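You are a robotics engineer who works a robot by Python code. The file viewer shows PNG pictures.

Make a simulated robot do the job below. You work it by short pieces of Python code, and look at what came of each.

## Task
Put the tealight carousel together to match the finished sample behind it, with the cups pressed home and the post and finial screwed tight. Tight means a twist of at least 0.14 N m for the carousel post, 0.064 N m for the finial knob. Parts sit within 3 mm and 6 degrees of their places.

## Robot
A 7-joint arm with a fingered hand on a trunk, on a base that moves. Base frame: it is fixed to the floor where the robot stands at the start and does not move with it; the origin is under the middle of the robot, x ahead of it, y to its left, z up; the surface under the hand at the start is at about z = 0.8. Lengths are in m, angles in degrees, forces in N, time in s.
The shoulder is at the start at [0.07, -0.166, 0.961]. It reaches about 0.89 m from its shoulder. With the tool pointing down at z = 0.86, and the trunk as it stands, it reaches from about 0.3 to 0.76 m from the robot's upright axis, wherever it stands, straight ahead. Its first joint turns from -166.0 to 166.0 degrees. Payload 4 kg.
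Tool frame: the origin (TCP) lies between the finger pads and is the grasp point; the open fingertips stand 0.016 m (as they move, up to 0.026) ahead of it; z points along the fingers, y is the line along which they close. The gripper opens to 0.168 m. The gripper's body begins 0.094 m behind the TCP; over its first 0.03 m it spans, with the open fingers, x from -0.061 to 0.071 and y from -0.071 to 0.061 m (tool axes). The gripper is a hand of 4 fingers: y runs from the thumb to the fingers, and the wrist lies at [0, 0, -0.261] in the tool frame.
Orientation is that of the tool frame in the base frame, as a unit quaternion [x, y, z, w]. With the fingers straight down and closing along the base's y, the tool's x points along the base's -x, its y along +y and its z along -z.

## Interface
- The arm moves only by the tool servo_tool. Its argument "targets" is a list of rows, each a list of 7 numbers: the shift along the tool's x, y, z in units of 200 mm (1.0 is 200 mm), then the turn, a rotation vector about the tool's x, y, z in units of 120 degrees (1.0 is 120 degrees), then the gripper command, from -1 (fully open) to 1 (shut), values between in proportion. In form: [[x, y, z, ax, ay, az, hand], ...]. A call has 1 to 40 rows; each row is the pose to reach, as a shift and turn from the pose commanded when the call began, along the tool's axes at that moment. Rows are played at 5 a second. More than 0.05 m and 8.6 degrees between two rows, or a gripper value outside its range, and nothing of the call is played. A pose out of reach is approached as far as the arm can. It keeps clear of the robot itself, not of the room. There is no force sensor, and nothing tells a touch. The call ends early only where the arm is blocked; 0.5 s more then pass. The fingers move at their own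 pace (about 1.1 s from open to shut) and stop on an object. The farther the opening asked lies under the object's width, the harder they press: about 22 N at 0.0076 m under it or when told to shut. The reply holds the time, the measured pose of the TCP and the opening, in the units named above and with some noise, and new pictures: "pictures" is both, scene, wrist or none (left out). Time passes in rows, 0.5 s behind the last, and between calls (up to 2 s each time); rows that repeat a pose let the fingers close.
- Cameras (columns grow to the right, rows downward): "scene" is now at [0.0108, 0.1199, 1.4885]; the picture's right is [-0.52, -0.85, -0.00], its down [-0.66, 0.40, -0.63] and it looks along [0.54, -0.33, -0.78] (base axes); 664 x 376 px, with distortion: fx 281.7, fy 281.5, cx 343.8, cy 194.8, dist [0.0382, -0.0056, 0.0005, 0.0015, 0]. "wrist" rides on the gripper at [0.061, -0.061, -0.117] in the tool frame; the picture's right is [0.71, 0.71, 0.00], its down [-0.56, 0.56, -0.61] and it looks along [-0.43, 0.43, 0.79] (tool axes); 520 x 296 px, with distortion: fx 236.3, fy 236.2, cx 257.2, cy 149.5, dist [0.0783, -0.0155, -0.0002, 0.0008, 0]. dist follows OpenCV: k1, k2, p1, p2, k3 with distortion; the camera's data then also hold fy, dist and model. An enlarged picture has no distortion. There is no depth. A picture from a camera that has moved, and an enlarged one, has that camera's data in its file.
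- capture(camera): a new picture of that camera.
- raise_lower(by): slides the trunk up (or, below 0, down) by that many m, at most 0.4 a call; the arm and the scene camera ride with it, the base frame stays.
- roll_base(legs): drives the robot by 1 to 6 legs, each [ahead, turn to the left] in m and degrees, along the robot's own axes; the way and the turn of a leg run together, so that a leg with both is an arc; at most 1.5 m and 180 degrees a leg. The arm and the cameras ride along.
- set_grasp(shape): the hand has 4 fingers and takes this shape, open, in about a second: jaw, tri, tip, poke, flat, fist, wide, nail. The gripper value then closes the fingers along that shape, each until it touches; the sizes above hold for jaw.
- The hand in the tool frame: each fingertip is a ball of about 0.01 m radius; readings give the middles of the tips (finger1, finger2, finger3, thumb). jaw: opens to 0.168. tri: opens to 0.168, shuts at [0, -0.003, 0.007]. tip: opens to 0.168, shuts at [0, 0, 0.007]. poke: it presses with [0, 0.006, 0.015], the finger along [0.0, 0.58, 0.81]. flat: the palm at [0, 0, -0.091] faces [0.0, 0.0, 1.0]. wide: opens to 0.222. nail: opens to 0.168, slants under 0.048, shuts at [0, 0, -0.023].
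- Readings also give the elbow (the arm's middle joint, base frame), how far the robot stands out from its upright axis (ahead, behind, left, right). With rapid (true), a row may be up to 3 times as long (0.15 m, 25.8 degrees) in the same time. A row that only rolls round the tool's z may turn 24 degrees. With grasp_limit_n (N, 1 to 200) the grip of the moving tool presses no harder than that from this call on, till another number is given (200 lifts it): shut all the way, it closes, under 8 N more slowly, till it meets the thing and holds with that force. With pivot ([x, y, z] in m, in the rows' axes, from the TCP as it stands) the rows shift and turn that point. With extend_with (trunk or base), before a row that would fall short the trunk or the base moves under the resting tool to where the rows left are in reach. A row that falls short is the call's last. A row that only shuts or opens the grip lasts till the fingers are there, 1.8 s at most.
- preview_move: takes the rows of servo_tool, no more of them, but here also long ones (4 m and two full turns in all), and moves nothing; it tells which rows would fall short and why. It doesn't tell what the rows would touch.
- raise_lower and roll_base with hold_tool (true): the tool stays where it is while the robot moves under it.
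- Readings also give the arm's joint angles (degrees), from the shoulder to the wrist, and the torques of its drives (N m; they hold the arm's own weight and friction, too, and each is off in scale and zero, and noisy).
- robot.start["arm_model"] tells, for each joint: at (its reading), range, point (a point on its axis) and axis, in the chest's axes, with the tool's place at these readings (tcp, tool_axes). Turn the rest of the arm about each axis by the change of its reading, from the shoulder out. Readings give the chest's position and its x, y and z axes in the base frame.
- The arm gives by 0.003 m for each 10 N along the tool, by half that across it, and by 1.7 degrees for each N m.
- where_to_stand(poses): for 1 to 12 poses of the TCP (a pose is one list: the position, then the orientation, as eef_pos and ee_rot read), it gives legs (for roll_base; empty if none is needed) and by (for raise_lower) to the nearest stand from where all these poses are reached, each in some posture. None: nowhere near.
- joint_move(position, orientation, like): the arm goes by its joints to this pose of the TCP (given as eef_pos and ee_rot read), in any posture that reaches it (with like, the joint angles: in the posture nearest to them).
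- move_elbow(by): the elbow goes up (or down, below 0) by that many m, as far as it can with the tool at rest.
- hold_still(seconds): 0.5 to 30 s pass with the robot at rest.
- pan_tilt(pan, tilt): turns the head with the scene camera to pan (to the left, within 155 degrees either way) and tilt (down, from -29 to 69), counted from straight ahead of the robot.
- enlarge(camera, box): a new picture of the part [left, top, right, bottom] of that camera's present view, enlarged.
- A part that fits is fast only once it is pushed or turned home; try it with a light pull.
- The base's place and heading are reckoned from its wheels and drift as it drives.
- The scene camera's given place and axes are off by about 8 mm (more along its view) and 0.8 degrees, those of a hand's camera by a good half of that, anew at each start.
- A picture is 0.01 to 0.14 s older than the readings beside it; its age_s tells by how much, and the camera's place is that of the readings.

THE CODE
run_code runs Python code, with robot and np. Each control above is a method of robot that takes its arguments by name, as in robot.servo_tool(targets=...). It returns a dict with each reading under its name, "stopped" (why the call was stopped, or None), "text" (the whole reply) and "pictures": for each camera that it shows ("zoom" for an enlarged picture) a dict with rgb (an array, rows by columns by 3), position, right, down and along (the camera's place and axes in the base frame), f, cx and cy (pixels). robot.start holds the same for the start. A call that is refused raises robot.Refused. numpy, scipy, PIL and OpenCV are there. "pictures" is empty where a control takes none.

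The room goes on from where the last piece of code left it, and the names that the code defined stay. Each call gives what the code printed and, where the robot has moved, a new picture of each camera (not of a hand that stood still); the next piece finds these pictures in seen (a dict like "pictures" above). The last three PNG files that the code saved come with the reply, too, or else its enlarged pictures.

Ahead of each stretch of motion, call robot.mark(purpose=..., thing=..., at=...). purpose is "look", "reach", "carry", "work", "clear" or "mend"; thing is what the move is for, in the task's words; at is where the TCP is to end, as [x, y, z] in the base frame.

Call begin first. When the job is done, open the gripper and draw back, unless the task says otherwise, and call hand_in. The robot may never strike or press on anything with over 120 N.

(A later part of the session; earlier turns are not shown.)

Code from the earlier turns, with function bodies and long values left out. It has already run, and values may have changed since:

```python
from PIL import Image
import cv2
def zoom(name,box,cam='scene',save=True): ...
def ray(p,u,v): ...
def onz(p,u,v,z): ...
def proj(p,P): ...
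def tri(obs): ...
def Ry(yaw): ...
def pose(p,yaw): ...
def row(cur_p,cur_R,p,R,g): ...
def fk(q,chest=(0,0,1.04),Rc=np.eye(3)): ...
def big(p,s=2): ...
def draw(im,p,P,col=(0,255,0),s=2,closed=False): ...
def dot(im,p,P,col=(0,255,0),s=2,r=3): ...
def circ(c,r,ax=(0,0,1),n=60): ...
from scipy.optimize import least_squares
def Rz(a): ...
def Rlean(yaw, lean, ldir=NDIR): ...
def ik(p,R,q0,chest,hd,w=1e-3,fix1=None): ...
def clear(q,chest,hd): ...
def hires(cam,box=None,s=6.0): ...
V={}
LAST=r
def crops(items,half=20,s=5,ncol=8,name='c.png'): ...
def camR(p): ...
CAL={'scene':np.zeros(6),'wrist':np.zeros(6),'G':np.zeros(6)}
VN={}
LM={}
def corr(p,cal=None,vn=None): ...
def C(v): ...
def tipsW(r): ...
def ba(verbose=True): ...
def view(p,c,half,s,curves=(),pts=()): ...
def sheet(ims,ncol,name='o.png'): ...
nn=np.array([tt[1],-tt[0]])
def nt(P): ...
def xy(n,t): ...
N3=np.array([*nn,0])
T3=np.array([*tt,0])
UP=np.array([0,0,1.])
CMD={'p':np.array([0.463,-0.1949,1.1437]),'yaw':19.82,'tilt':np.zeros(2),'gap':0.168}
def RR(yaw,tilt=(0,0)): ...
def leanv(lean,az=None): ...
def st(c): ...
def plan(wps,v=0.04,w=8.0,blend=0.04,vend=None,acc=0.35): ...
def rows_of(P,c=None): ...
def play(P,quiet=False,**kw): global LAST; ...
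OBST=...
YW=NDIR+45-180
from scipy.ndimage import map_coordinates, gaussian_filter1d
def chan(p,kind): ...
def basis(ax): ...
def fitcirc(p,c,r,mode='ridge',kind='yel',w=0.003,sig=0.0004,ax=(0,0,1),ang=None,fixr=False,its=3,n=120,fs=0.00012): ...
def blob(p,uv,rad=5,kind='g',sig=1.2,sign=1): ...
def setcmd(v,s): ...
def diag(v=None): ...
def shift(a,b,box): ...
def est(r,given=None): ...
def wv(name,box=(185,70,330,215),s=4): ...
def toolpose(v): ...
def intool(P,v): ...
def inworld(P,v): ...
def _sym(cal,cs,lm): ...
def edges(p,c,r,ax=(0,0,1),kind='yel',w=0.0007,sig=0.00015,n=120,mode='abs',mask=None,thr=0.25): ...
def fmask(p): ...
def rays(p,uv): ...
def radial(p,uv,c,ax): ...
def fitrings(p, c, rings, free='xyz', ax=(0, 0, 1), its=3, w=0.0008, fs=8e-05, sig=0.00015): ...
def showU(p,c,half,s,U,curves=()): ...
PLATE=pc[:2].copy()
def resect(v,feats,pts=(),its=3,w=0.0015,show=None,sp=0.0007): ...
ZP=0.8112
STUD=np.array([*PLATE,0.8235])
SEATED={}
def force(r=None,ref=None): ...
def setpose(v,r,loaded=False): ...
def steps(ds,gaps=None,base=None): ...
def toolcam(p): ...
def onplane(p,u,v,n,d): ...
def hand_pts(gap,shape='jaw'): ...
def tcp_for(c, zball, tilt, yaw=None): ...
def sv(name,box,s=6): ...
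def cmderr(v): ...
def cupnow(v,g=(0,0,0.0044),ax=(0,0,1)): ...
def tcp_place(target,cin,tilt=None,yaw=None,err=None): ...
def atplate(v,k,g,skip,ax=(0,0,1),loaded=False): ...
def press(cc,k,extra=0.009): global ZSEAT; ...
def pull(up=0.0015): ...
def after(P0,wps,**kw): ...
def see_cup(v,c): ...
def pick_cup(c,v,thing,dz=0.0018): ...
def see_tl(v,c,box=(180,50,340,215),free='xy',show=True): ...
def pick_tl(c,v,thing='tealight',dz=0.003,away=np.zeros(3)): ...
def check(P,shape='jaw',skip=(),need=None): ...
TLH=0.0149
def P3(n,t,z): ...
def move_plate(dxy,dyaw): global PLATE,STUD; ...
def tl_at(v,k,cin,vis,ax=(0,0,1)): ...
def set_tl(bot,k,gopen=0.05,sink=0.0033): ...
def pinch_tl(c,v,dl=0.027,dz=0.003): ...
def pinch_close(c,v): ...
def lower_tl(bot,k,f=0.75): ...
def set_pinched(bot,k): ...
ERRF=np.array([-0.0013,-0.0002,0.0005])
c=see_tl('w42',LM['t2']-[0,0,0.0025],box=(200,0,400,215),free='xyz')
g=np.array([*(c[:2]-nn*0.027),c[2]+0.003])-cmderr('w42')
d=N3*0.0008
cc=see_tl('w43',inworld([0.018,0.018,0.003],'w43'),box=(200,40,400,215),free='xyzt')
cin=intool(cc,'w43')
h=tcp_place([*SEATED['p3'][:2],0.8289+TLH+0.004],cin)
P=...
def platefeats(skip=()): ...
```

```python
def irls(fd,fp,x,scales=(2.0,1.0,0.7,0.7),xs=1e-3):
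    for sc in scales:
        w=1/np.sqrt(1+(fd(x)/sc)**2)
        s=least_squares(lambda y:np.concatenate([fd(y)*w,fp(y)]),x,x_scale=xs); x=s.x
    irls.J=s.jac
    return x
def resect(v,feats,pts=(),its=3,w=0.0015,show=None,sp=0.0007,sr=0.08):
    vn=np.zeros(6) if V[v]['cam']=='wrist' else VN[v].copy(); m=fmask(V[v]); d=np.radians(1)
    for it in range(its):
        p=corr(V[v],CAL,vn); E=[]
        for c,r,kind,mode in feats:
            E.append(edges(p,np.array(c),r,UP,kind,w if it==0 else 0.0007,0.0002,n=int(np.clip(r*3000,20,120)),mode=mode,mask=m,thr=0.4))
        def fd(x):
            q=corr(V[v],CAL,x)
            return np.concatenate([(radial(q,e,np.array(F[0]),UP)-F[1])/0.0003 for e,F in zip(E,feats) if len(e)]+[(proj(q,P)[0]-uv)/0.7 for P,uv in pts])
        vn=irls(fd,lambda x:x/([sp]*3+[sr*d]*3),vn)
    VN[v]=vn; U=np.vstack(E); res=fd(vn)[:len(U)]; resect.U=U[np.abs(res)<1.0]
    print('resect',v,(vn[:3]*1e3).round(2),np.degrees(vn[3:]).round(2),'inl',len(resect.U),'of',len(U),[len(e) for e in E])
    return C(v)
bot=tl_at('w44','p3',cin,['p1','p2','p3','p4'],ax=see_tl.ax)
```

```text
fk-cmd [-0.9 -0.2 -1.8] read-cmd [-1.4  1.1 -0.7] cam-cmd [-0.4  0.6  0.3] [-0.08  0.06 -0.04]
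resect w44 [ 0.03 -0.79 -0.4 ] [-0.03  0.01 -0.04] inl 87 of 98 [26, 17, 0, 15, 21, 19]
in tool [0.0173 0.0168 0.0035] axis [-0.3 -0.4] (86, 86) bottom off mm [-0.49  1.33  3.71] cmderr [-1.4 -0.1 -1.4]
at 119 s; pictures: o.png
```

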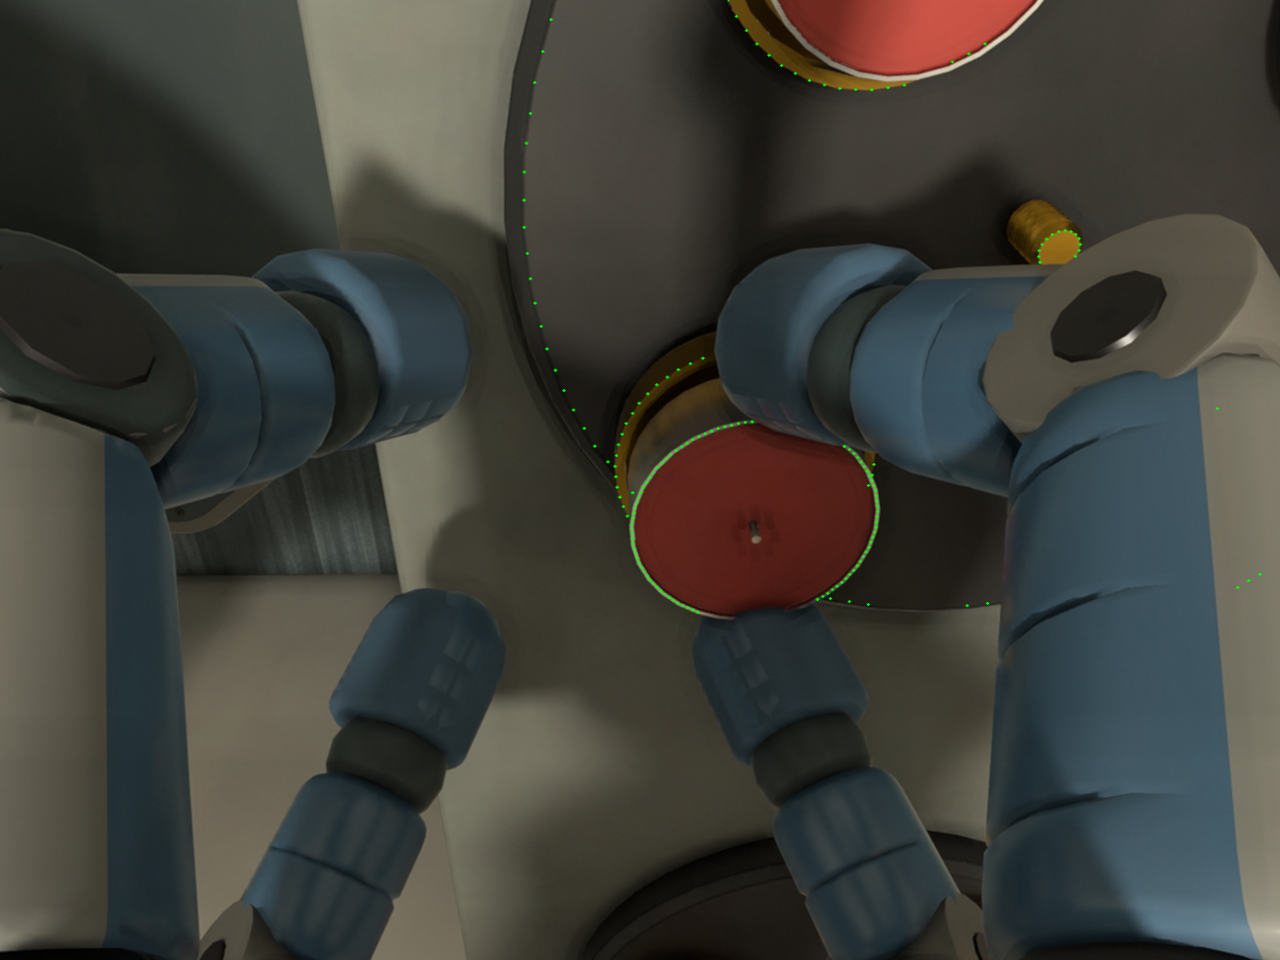

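```python
b2=bot.copy(); b2[:2]=SEATED['p3'][:2]+(bot[:2]-SEATED['p3'][:2])*0.8
P=set_tl(b2,'p3',0.07,0.0036); P[-2,:3]-=N3*0.0025; P[-1,:3]-=N3*0.0045
robot.mark(purpose='carry',thing='third tealight',at=[float(x) for x in P[-1][:3]])
play(P)
bot=tl_at('w45','p3',[0.021,0.0205,0.005],['p1','p2','p3','p4'])
```

```text
t 120.5 rows 6 cmd [0.4459 0.0302 0.8456] -153.1 err mm [-0.1 -1.5 -2.5] deg [-0.11 -0.03  0.25] gap 0.0702 stopped None
  q [78.2, -90.3, 13.8, 139.7, 0.2, 26.6, 94.8] tau [-0.08, 0.33, -6.97, -6.02, -0.2, 0.1, -0.03] chest z 1.0984
  tips [[0.0444, 0.0007, 0.0064], [0.0, 0.0453, 0.0055], [-0.0445, 0.0002, 0.0077], [-0.0001, -0.0439, 0.0074]]
fk-cmd [-0.8 -1.4 -2.1] read-cmd [-0.1 -1.5 -2.5] cam-cmd [-0.5  0.9  1.1] [0.07 0.02 0.02]
resect w45 [-0.45 -0.4   0.13] [0.02 0.04 0.02] inl 65 of 81 [20, 9, 0, 5, 30, 17]
in tool [0.0197 0.0194 0.0059] axis [ 0. -0.] (112, 112) bottom off mm [-0.97 -0.9  -5.81] cmderr [-1.2 -1.3 -1.6]
at 121 s; pictures: scene, wrist, o.png
```

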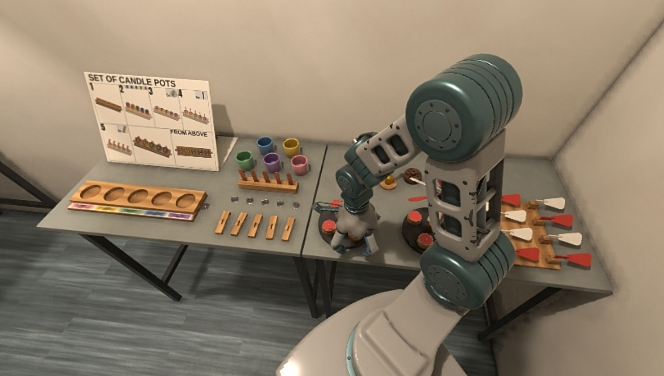

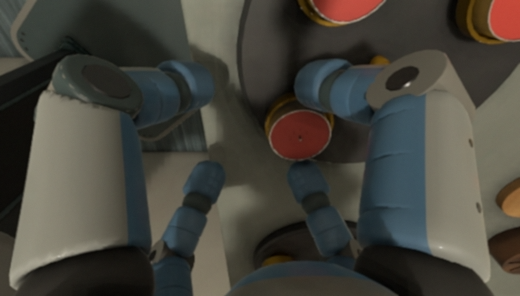

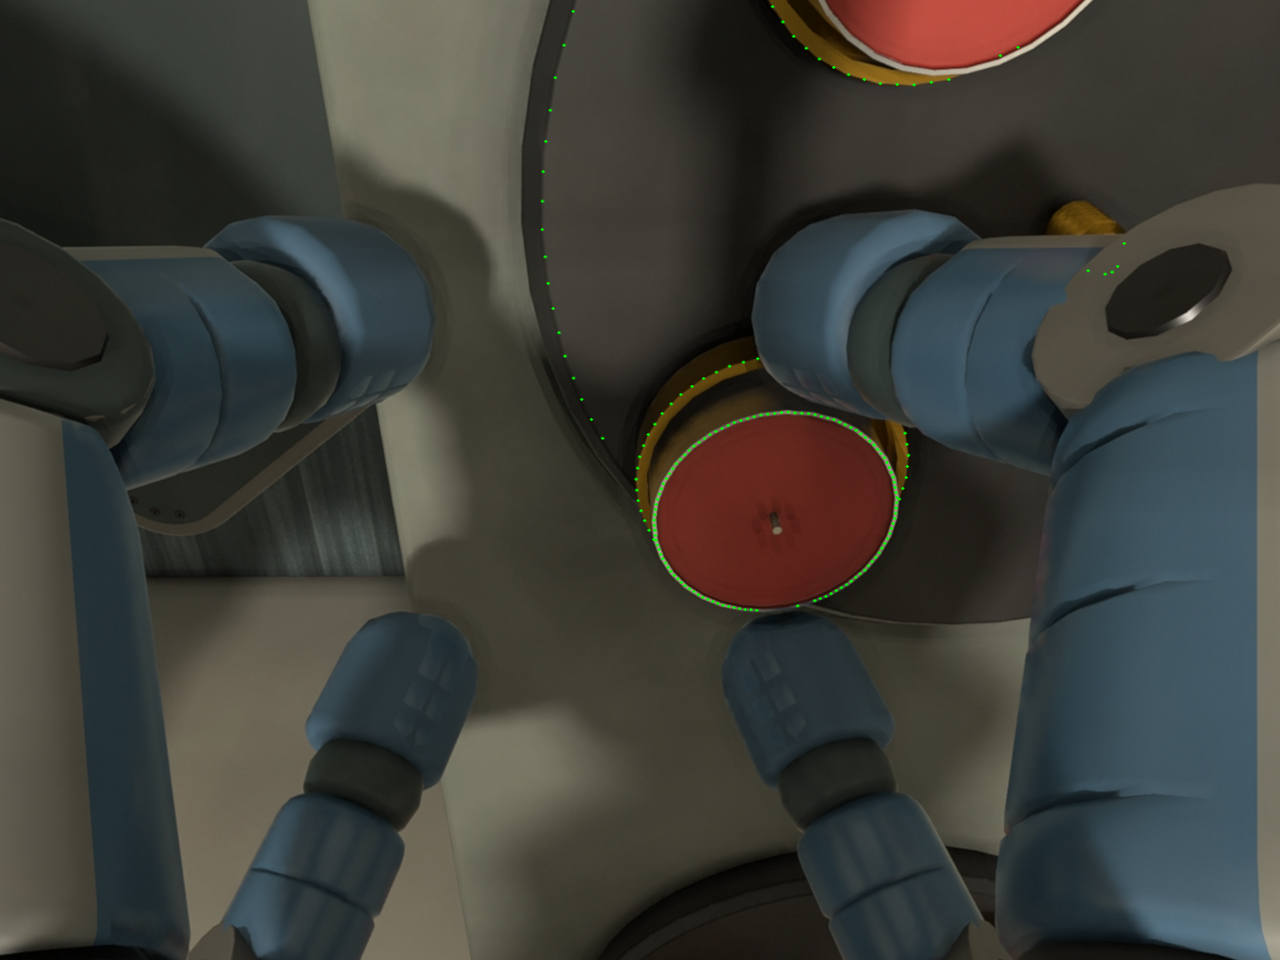

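```python
OBST['p3']=(SEATED['p3'][:2].copy(),0.0218,0.821,0.842)
ERRF=np.array([-0.0012,-0.0012,0.0])
g=np.array([*LM['t4'][:2],0.8178])-ERRF
P=plan([dict(d=[0,0,0.06],blend=0.04),dict(p=[0.53,-0.03,1.05],gap=0.05,blend=0.08),dict(p=[0.615,-0.25,1.06],blend=0.06),dict(p=g+[0.003,0.006,0.10],blend=0.05),dict(p=g+[0,0,0.028],v=0.03)])
check(np.vstack([P,steps([-0.028],base=P[-1])]),skip=['p3','t4'],need=0.015)
robot.mark(purpose='reach',thing='fourth tealight',at=[float(x) for x in g])
r=play(P)
c=see_tl('w46',LM['t4']-[0,0,0.0025],free='xyz')
print(clear(np.array(LAST['joint angles']),LAST['chest position'],19.85))
```

```text
rows 21 {'table': (0.001, 20), 'sample': (0.0327, 14), 'p4': (0.0147, 0)}
Traceback (most recent call last):
  File "code74", line 5, in <module>
    check(np.vstack([P,steps([-0.028],base=P[-1])]),skip=['p3','t4'],need=0.015)
    ~~~~~^^^^^^^^^^^^^^^^^^^^^^^^^^^^^^^^^^^^^^^^^^^^^^^^^^^^^^^^^^^^^^^^^^^^^^^
  File "code61", line 20, in check
    assert not bad,bad
           ^^^^^^^
AssertionError: {'p4': (0.0147, 0)}
at 121 s; pictures: none, as the robot has not moved
```

```python
robot.mark(purpose='reach',thing='fourth tealight',at=[float(x) for x in g])
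r=play(P)
c=see_tl('w46',LM['t4']-[0,0,0.0025],free='xyz')
print(clear(np.array(LAST['joint angles']),LAST['chest position'],19.85))
```

```text
t 124.9 rows 20 cmd [ 0.6268 -0.353   0.8458] -153.1 err mm [-1.9  0.5 -0.2] deg [-0.03  0.11  0.25] gap 0.0476 stopped None
  q [89.3, -41.0, 52.3, 71.6, 0.4, 56.1, 34.1] tau [0.04, 0.67, -14.14, -9.11, -0.02, -0.07, -0.01] chest z 1.1049
  tips [[0.0356, 0.0001, 0.0067], [0.0001, 0.034, 0.007], [-0.0347, -0.0002, 0.0074], [0.0002, -0.0343, 0.0066]]
fk-cmd [-1.8 -1.   0.4] read-cmd [-1.9  0.5 -0.2] cam-cmd [-0.  -0.4  0.6] [ 0.07  0.01 -0.06]
[ 0.6248 -0.3545  0.8151] [0. 0.] [0.0186] (120, 120) vs [-0.8 -0.2  0.2] in tool [-0.0005  0.0009  0.0311] cmderr [-1.9 -0.3  0.3]
{'sample': 0.089, 'post': 0.179, 'mine': 0.177}
at 125 s; pictures: scene, wrist, o.png
```

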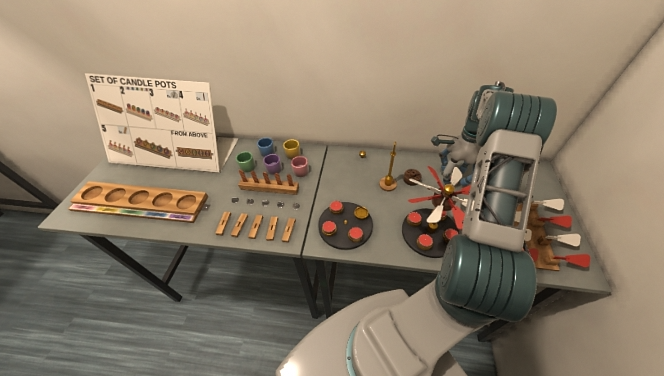

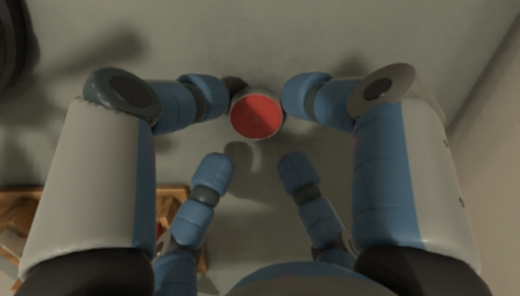

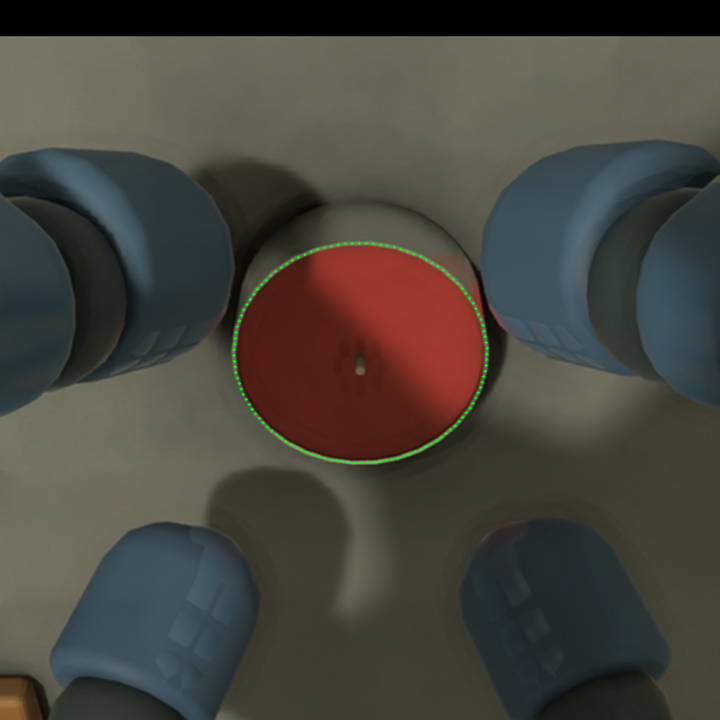

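```python
del OBST['t4']
pick_tl(c,'w46','fourth tealight',dz=0.0026)
cc=see_tl('w47',CMD['p']+cmderr('w46')-UP*0.003,free='xyzt',show=False); cin=intool(cc,'w47')
if LAST['finger_gap']>0.036 and abs(cin[2]-0.003)<0.003:
    ERRP=np.array([-0.001,-0.0008,-0.001])
    h=tcp_place([*SEATED['p2'][:2],0.8289+TLH+0.004],cin)
    P=plan([dict(d=np.array([0.003,0.006,0.08]),blend=0.05),dict(p=[0.625,-0.27,1.06],blend=0.06),dict(p=[0.575,-0.05,1.06],blend=0.07),dict(p=h+[0.003,0.0,0.08],blend=0.04),dict(p=h,v=0.025)])
    check(P,skip=['p2'],need=0.012)
    robot.mark(purpose='carry',thing='fourth tealight',at=[float(x) for x in h])
    play(P)
    bot=tl_at('w48','p2',cin,['p1','p2','p3','p4'])
```

```text
rows 10 {'table': (0.0005, 3)}
t 128.1 rows 10 cmd [ 0.6268 -0.3541  0.8453] -153.1 err mm [-1.4 -1.4  0.6] deg [-0.11 -0.03  0.25] gap 0.0412 stopped None
  q [88.5, -39.8, 52.2, 72.1, 0.4, 55.6, 33.8] tau [-0.36, 0.17, -14.29, -9.2, 0.02, 0.13, -0.03] chest z 1.1049
  tips [[0.0261, 0.001, 0.0043], [0.0002, 0.0252, 0.005], [-0.0258, 0.0007, 0.0051], [-0.0003, -0.0265, 0.0048]]
fk-cmd [-1.8 -1.9 -0.6] read-cmd [-1.4 -1.4  0.6] cam-cmd [-0.7 -0.1 -0.4] [ 0.04 -0.    0.01]
[ 0.6246 -0.3553  0.843 ] [-0.   0.3] [0.0186] (58, 58) vs [-0.3 -0.9  0.3] in tool [-0.     -0.0005  0.0021] cmderr [-1.9 -1.6 -0.2]
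rows 20 {'table': (0.0328, 0), 'p1': (0.0266, 19), 'p3': (0.028, 19)}
t 132.3 rows 20 cmd [ 0.5459 -0.0129  0.8509] -153.1 err mm [0.3 1.  0.8] deg [-0.14  0.08  0.03] gap 0.0413 stopped None
  q [80.7, -77.4, 25.3, 119.4, 0.0, 35.5, 79.5] tau [-0.1, -0.32, -10.28, -6.6, -0.02, -0.06, 0.06] chest z 1.1011
  tips [[0.0261, 0.001, 0.0043], [0.0002, 0.0252, 0.005], [-0.0258, 0.0007, 0.0051], [0.0003, -0.026, 0.005]]
fk-cmd [-0.8 -1.1 -1.9] read-cmd [0.3 1.  0.8] cam-cmd [-0.4  0.3  0.1] [ 0.14 -0.08  0.01]
resect w48 [ 0.06 -0.57  0.34] [-0.01  0.01 -0.01] inl 90 of 110 [22, 20, 22, 15, 26, 5]
in tool [ 0.0003 -0.0005  0.0019] axis [0.3 0.2] (56, 58) bottom off mm [0.85 0.65 4.96] cmderr [-0.3 -0.3 -0.3]
at 132 s; pictures: scene, wrist, o.png
```

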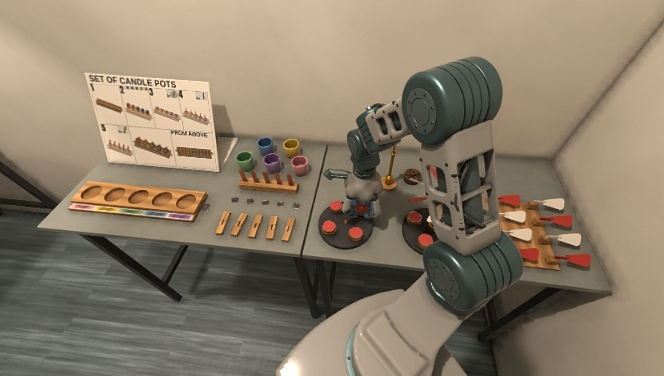

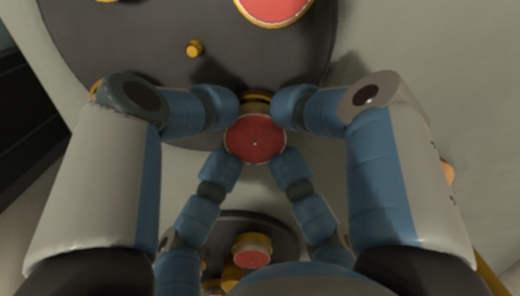

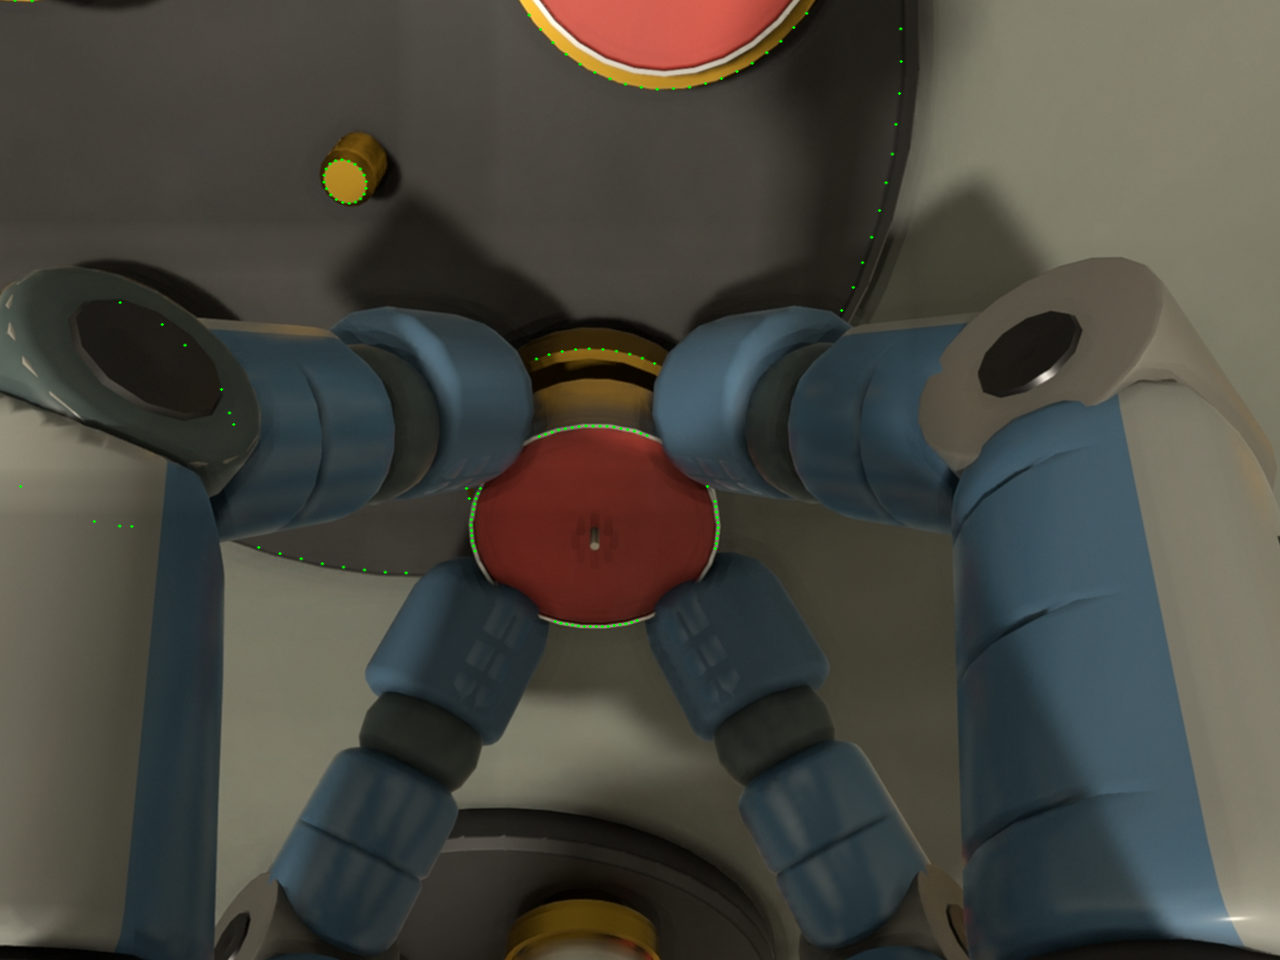

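```python
b2=bot.copy(); b2[:2]=SEATED['p2'][:2]+(bot[:2]-SEATED['p2'][:2])*0.55
P=set_tl(b2,'p2',0.05,0.003)
robot.mark(purpose='carry',thing='fourth tealight',at=[float(x) for x in P[-1][:3]])
play(P)
bot=tl_at('w49','p2',[0,0,0.005],['p1','p2','p3','p4'])
OBST['p2']=(SEATED['p2'][:2].copy(),0.0218,0.821,0.842)
def ortho(p,c,z0,z1,hw=0.035,res=0.0002,grid=0.005,marks=()):
    # the picture resampled on the upright plane through c that faces the camera
    p=C(p) if isinstance(p,str) else p
    d=np.array([c[0],c[1],0])-[*p['position'][:2],0]; d/=np.linalg.norm(d); e=np.array([d[1],-d[0],0])
    xs=np.arange(-hw,hw,res); zs=np.arange(z1,z0,-res); X,Zz=np.meshgrid(xs,zs)
    Pw=np.array([c[0],c[1],0])+X[...,None]*e+Zz[...,None]*UP; uv=proj(p,Pw.reshape(-1,3)).reshape(*X.shape,2).astype(np.float32)
    im=cv2.remap(p['rgb'],uv[...,0],uv[...,1],cv2.INTER_CUBIC)
    for z in np.arange(np.ceil(z0/grid)*grid,z1,grid):
        j=int(round((z1-z)/res)); big_=abs(z*100-round(z*100))<0.01; cv2.line(im,(0,j),(14 if big_ else 7,j),(0,255,0),1)
        if big_: cv2.putText(im,'%.2f'%z,(16,j+4),0,0.4,(0,255,0),1)
    for x in np.arange(-0.1,0.1,0.005):
        i=int(round((x+hw)/res)); cv2.line(im,(i,0),(i,14 if abs(x)<1e-6 else 7),(0,255,0),1)
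    return im
sheet([ortho(v,LM['post'],0.77,1.005) for v in('s0','s1','w1')]+[ortho('s0',LM['sfin'],0.80,1.035)],4,'a.png')
```

```text
t 134.2 rows 6 cmd [ 0.5454 -0.0133  0.8434] -153.1 err mm [-1.3 -1.2 -1.7] deg [-0.11 -0.03  0.03] gap 0.0501 stopped None
  q [80.8, -77.4, 26.3, 119.9, 0.0, 33.8, 79.4] tau [-0.25, 0.19, -9.45, -6.75, -0.05, 0.03, 0.02] chest z 1.1011
  tips [[0.0328, -0.0004, 0.0057], [-0.0005, 0.033, 0.006], [-0.0327, -0.0001, 0.0057], [-0.0007, -0.032, 0.0062]]
fk-cmd [-1.4 -1.7 -1.9] read-cmd [-1.3 -1.2 -1.7] cam-cmd [-0.2 -0.   0.4] [ 0.08 -0.02 -0.06]
resect w49 [0.17 0.07 0.87] [-0.01 -0.    0.03] inl 99 of 109 [20, 20, 21, 32, 16, 0]
in tool [ 0.0008 -0.0014  0.0042] axis [0.1 0.1] (120, 120) bottom off mm [-0.46  0.28 -5.39] cmderr [-1.3 -1.3 -0.8]
at 134 s; pictures: scene, wrist, o.png, a.png
```

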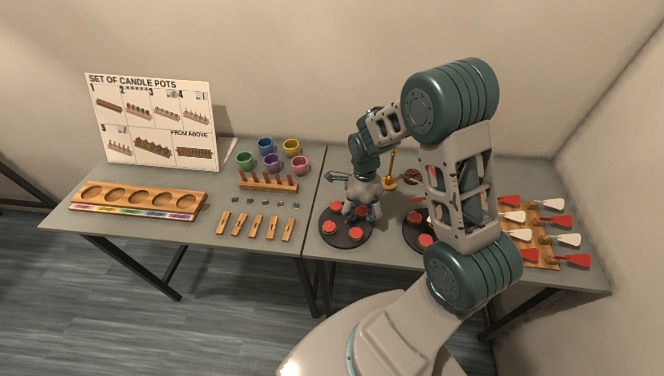

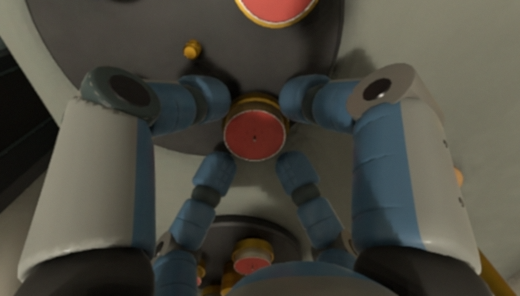

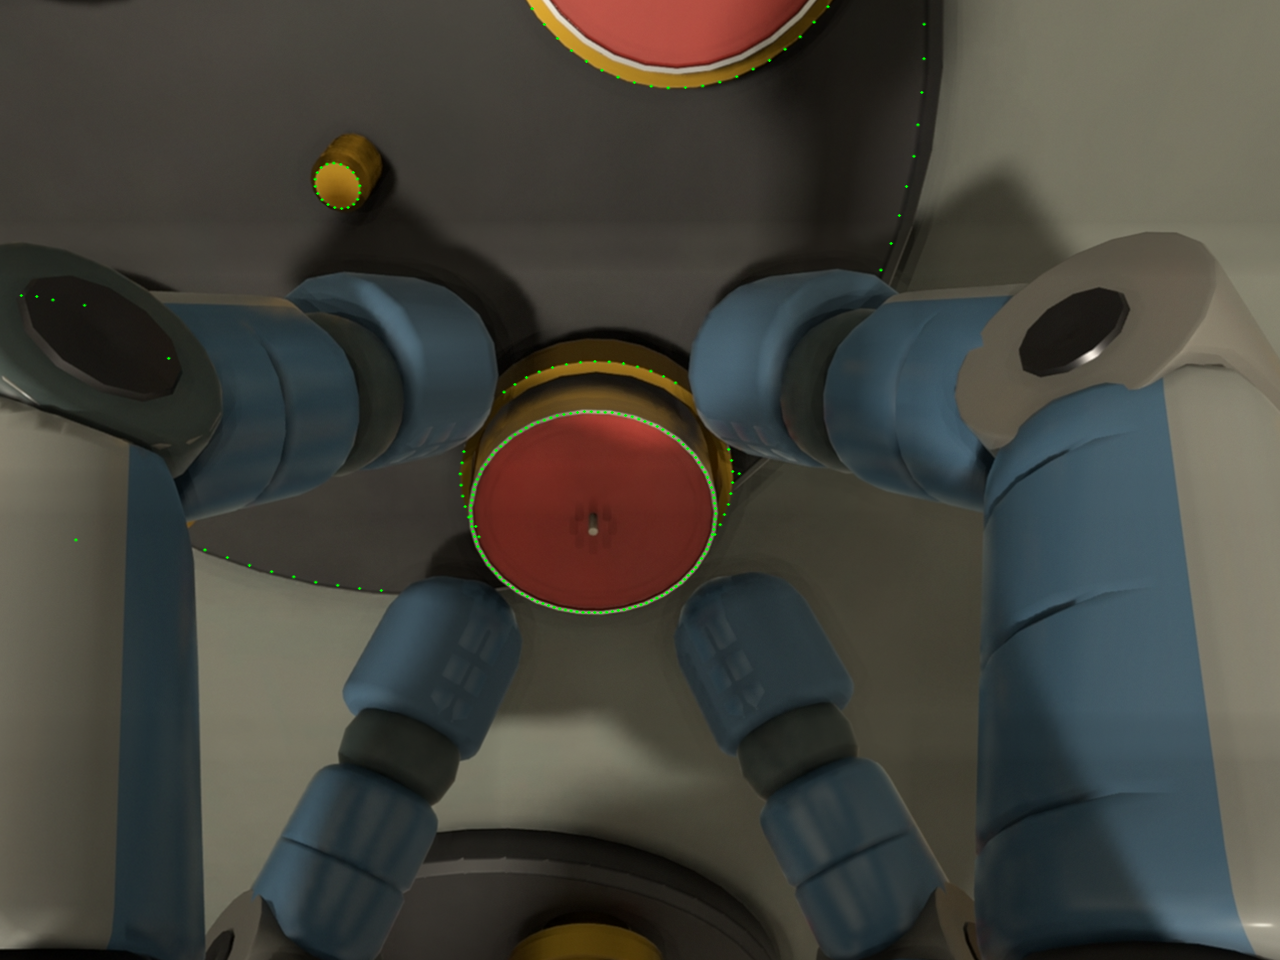

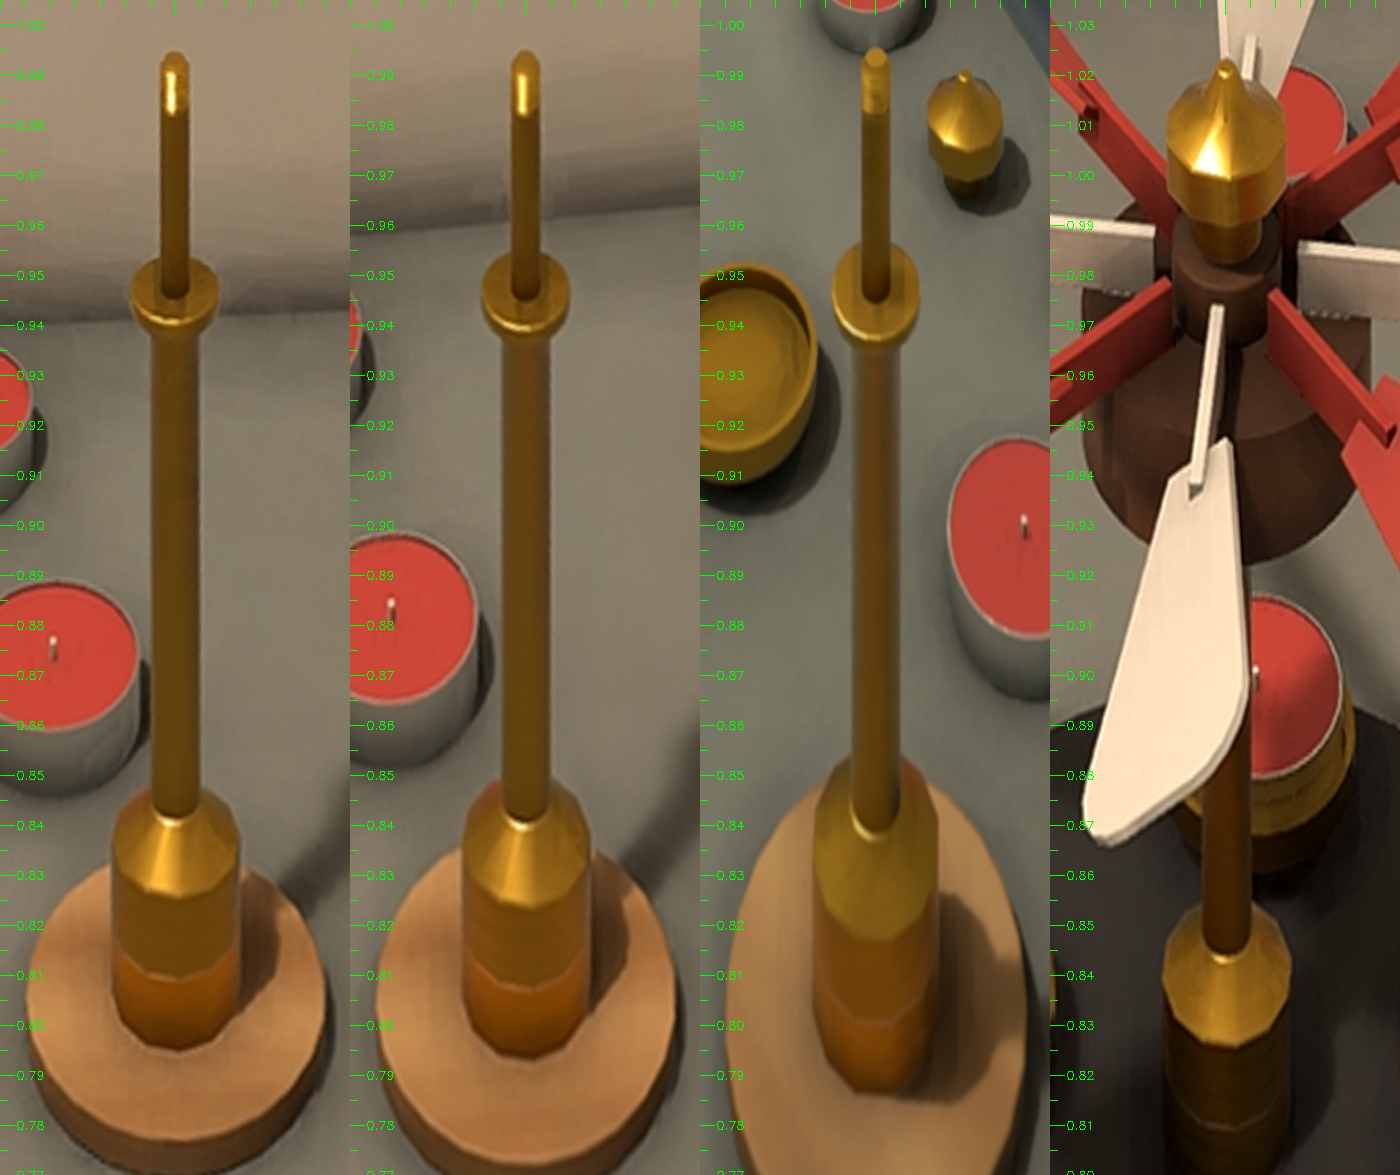

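```python
POST0=LM['post'][:2].copy()
ERRF=np.array([-0.001,-0.0008,0.0])
g=np.array([*POST0,0.9525])-ERRF
YP=YW+180
OBST['post']=(POST0,0.003,0.8,0.995); OBST['collar']=(POST0,0.009,0.944,0.948); OBST['shaft']=(POST0,0.005,0.8,0.948)
P=plan([dict(d=[0,0,0.04],yaw=YW+8,blend=0.03),dict(p=[0.575,-0.035,0.98],yaw=YW+70,blend=0.06),dict(p=g+[-0.008,0.008,0.095],yaw=YW+145,gap=0.036,blend=0.04),dict(p=g+[0,0,0.02],yaw=YP,v=0.03)],w=8.3)
check(np.vstack([P,steps([-0.02],base=P[-1])]),skip=['p2'],need=0.005); print(robot.preview_move(targets=rows_of(P))['text'])
robot.mark(purpose='reach',thing='carousel post',at=[float(x) for x in g])
r=play(P)
p=wv('w50',(150,0,370,230)); diag('w50')
ps=sv('s8',(365,100,425,200))
sheet([view(p,[*POST0,0.92],(380,450),1.2,[circ([*POST0,0.9475],0.009,n=20),circ([*POST0,0.8075],0.03,n=40)]),view(ps,[*POST0,0.92],(160,270),2,[circ([*POST0,0.9475],0.009,n=20)])],2)
```

```text
rows 25 {'table': (0.0309, 0), 'sample': (0.0279, 4), 'post': (0.0103, 21), 'p1': (0.0222, 0), 'p3': (0.0228, 0), 'collar': (0.0074, 24), 'shaft': (0.0114, 24)}
every row is in reach
fingertips at the last pose, as now bent (base frame): [[0.633, -0.151, 0.966], [0.647, -0.107, 0.966], [0.691, -0.121, 0.966], [0.677, -0.166, 0.966]]
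t 139.5 rows 24 cmd [ 0.6628 -0.1356  0.9725] 26.9 err mm [ 0.3 -1.3 -1. ] deg [-0.33 -0.08  0.14] gap 0.036 stopped None
  q [83.9, -61.5, 32.2, 79.3, 0.5, 68.4, -120.3] tau [0.2, -0.44, -12.6, -9.38, -0.12, -0.1, 0.1] chest z 1.1017
  tips [[0.0279, -0.0006, 0.0074], [-0.0001, 0.0283, 0.006], [-0.0288, -0.0003, 0.0074], [0.0002, -0.0272, 0.0076]]
fk-cmd [-0.5 -0.1 -0.2] read-cmd [ 0.3 -1.3 -1. ] cam-cmd [-0.9 -0.4  0.1] [ 0.01  0.04 -0.05]
at 139 s; pictures: scene, wrist, o.png
```

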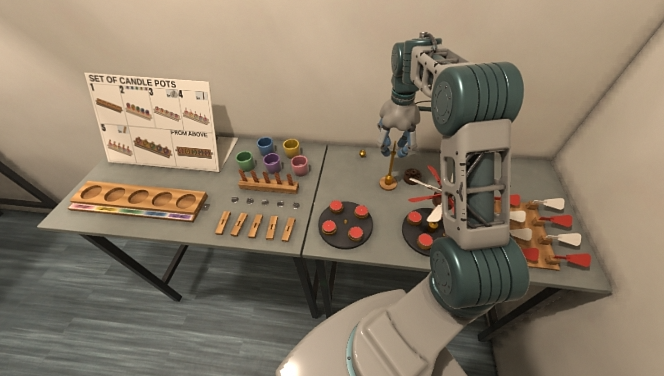

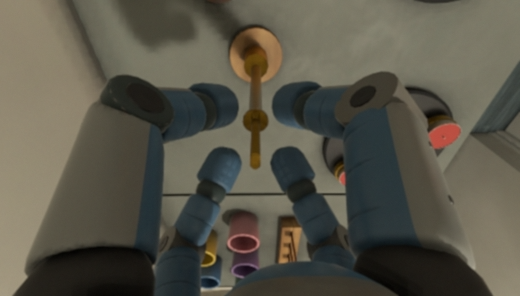

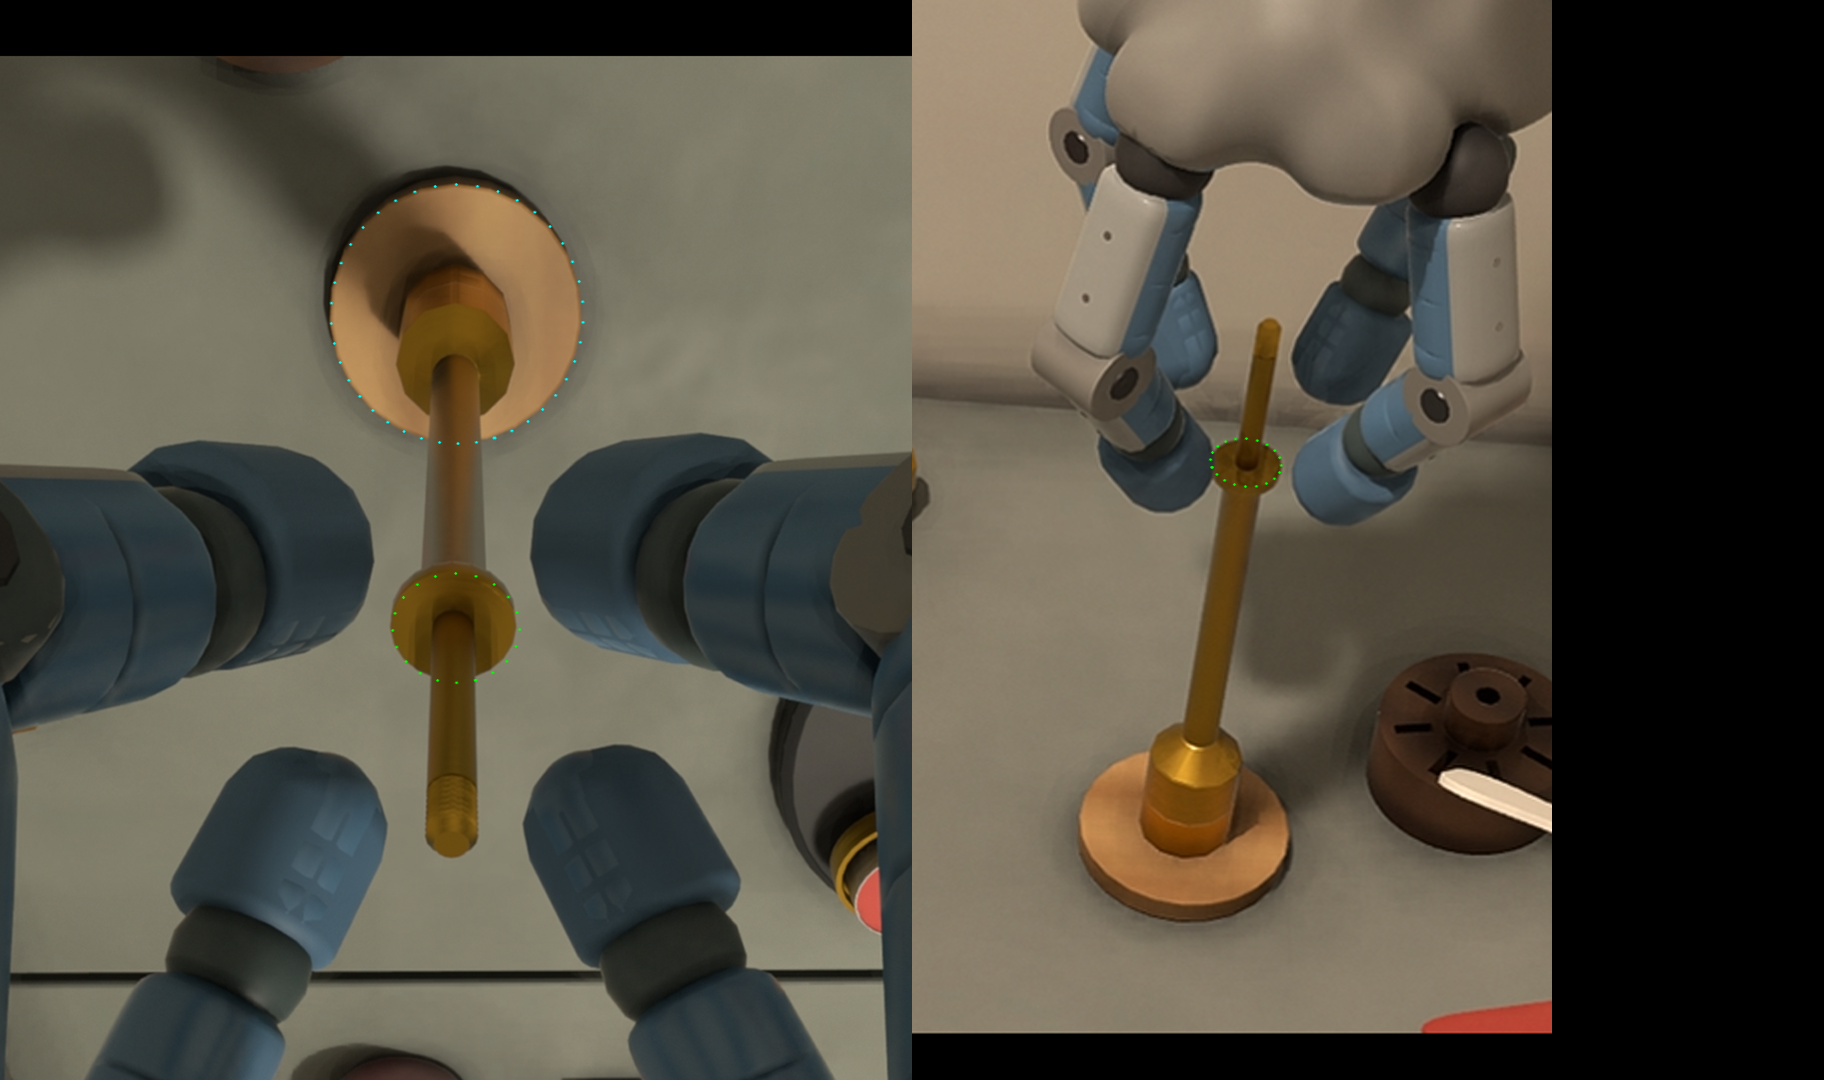

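```python
COLR=[(0.0088,0,'yel','down')]
o=fitrings(p,[*POST0,0.9475],COLR,'xyr',w=0.0008,sig=0.0002); print(o,intool(o[0],'w50'),cmderr('w50'))
g=np.array([*(0.5*(o[0][:2]+POST0)),0.9448+0.0068])-cmderr('w50')
P=plan([dict(p=g)],v=0.012)
P=np.vstack([P,steps([0,0,0,0,0.003,0.010,0.020,0.034],[0.028,0.022,0.017,0.011,0.011,0.011,0.011,0.011],P[-1])])
robot.mark(purpose='reach',thing='carousel post',at=[float(x) for x in g])
play(P,grasp_limit_n=10)
p=wv('w51',(150,0,370,230)); diag('w51'); ps=sv('s9',(365,100,425,200))
sheet([view(p,[*POST0,0.95],(300,380),1.2),view(ps,[*POST0,0.92],(160,270),1.7,[np.array([[*POST0,0.8],[*POST0,1.03]])])],2)
```

```text
(array([ 0.662 , -0.1371,  0.9475]), array([0., 0., 1.]), array([0.0088]), (89, 92)) [ 0.0005 -0.0003  0.0244] [-0.0006 -0.0009 -0.0006]
t 143.4 rows 12 cmd [ 0.6625 -0.1359  0.9862] 26.9 err mm [-1.8 -0.9  0.4] deg [-0.22 -0.05  0.03] gap 0.023 stopped None
  q [82.9, -60.2, 30.5, 79.0, 0.6, 70.3, -120.4] tau [-0.42, 0.57, -12.93, -10.82, -0.13, 0.11, 0.01] chest z 1.1017
  tips [[0.0163, -0.0001, 0.0049], [0.0004, 0.0166, 0.0039], [-0.0152, -0.0003, 0.0036], [-0.0005, -0.0163, 0.0051]]
fk-cmd [-0.8 -0.9  0.7] read-cmd [-1.8 -0.9  0.4] cam-cmd [-0.2  1.  -0.3] [-0.07 -0.03  0.01]
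at 143 s; pictures: scene, wrist, o.png
```

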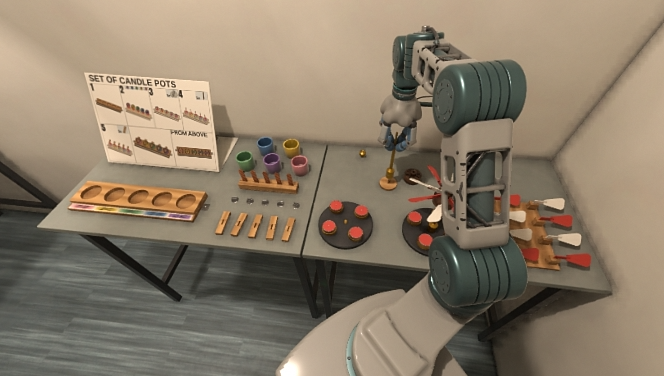

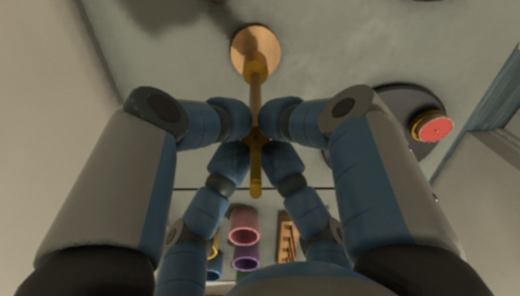

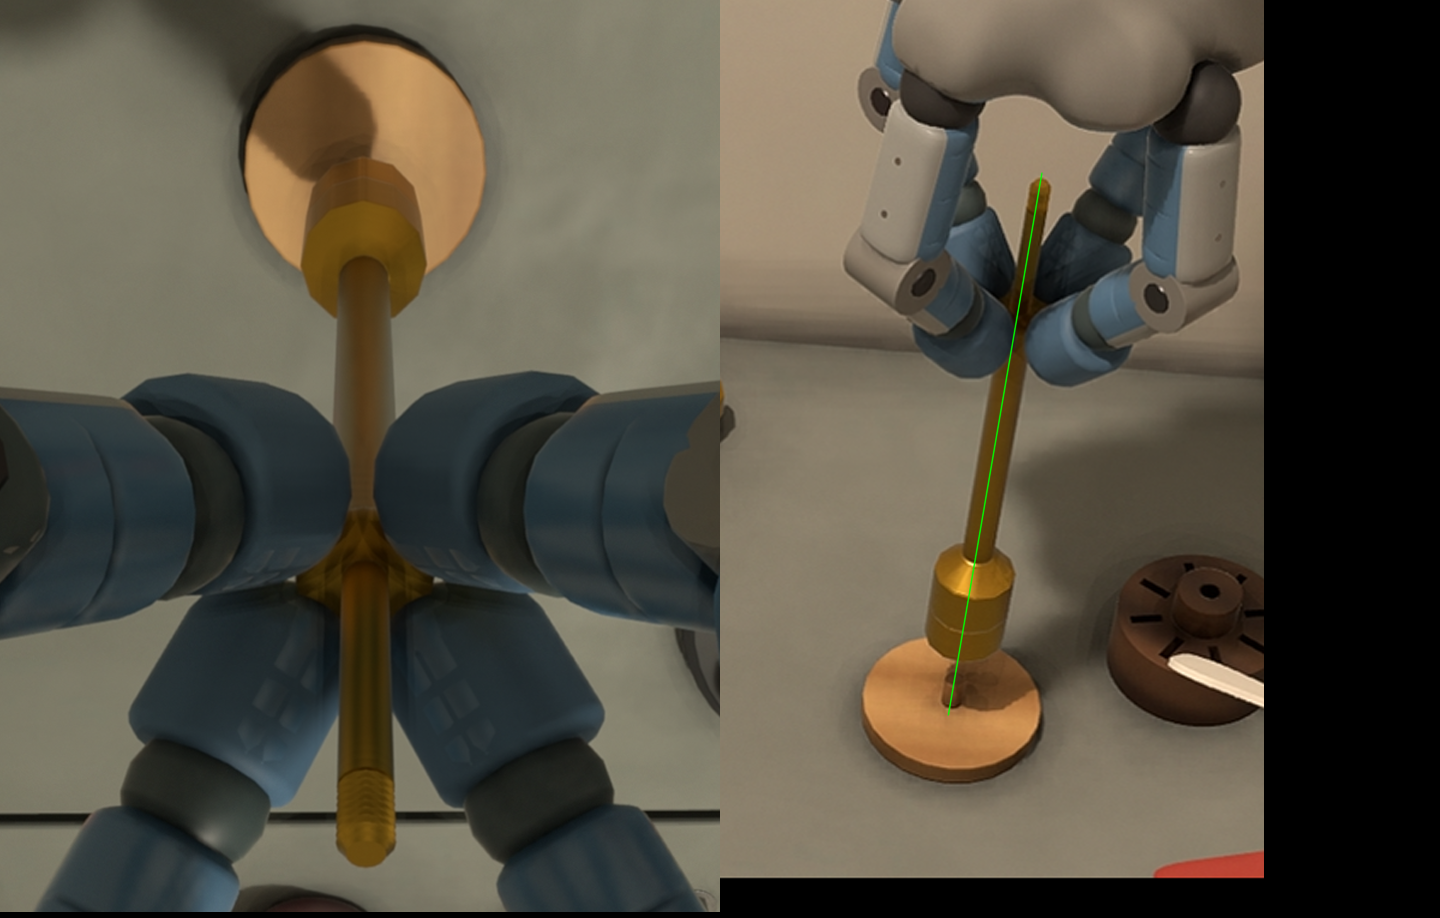

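```python
def shaftline(p,c,zr,rad,ax=(0,0),z0=None,w=0.0022,kind='yel'):
    # lateral offsets of an upright rod's middle, seen from one camera, at several heights
    p=C(p) if isinstance(p,str) else p; im=chan(p,kind); m=fmask(p)
    d=np.array([c[0],c[1],0])-[*p['position'][:2],0]; d/=np.linalg.norm(d); e=np.array([d[1],-d[0],0]); out=[]
    xs=np.arange(-rad-w-0.001,rad+w+0.001,0.00005)
    for z in zr:
        b=np.array([c[0],c[1],z]); pr=0
        for o in(-0.001,-0.0005,0,0.0005,0.001):
            uv=proj(p,b+UP*o+np.outer(xs,e)); pr=pr+map_coordinates(im,[uv[:,1],uv[:,0]],order=1,mode='nearest')
        if map_coordinates(m,[uv[:,1],uv[:,0]],order=0,mode='nearest').max()>0: continue
        g=gaussian_filter1d(pr,4,order=1); k=int(round(rad/0.00005)); best=None
        sc=[(g[i-k+a]-g[i+k+b_],i,a,b_) for i in range(k+5,len(xs)-k-5) for a,b_ in((0,0),(-2,2),(2,-2),(-4,4),(4,-4))]
        s,i,a,b_=max(sc); out.append((z,xs[i],rad+b_*0.00005,s))
    return np.array(out),e,np.array([c[0],c[1],0])
def fitaxis(obs,zref):
    A=[];B=[]
    for o,e,c in obs:
        for z,x,_,s in o: A.append([e[0],e[1],e[0]*(z-zref),e[1]*(z-zref)]); B.append(x+e@c)
    A=np.array(A);B=np.array(B); x=np.linalg.lstsq(A,B,rcond=None)[0]
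    x=least_squares(lambda y:A@y-B,x,loss='cauchy',f_scale=0.0001,x_scale=1e-3).x
    print('axis at z',zref,x[:2],'tilt deg',np.degrees(x[2:]).round(2),'n',[len(o[0]) for o in obs],'rms mm',(np.median(np.abs(A@x-B))*1e3).round(2)); return x
def postaxis(vw,vs,c,zb,zref=None):
    zr=zb+np.arange(0.052,0.12,0.004); zp=zb+np.arange(0.156,0.176,0.004); obs=[]
    for v in(vw,vs):
        obs.append(shaftline(v,c,zr,0.005)); o=shaftline(v,c,zp,0.003)
        if len(o[0]): obs.append(o)
    return fitaxis([o for o in obs if len(o[0])],zb if zref is None else zref)
x=postaxis('w51','s9',POST0,0.8425)
sheet([ortho(v,x[:2],0.815,1.04,hw=0.03) for v in('w51','s9')],2)
print(intool([x[0],x[1],0.8425],'w51'),intool([x[0]+x[2]*0.14,x[1]+x[3]*0.14,0.9825],'w51'))
```

```text
axis at z 0.8425 [ 0.6605 -0.1366] tilt deg [ 1.52 -0.27] n [10, 15, 1] rms mm 0.24
[0.0006 0.0008 0.144 ] [-0.0024 -0.0022  0.004 ]
at 143 s; pictures: o.png
```

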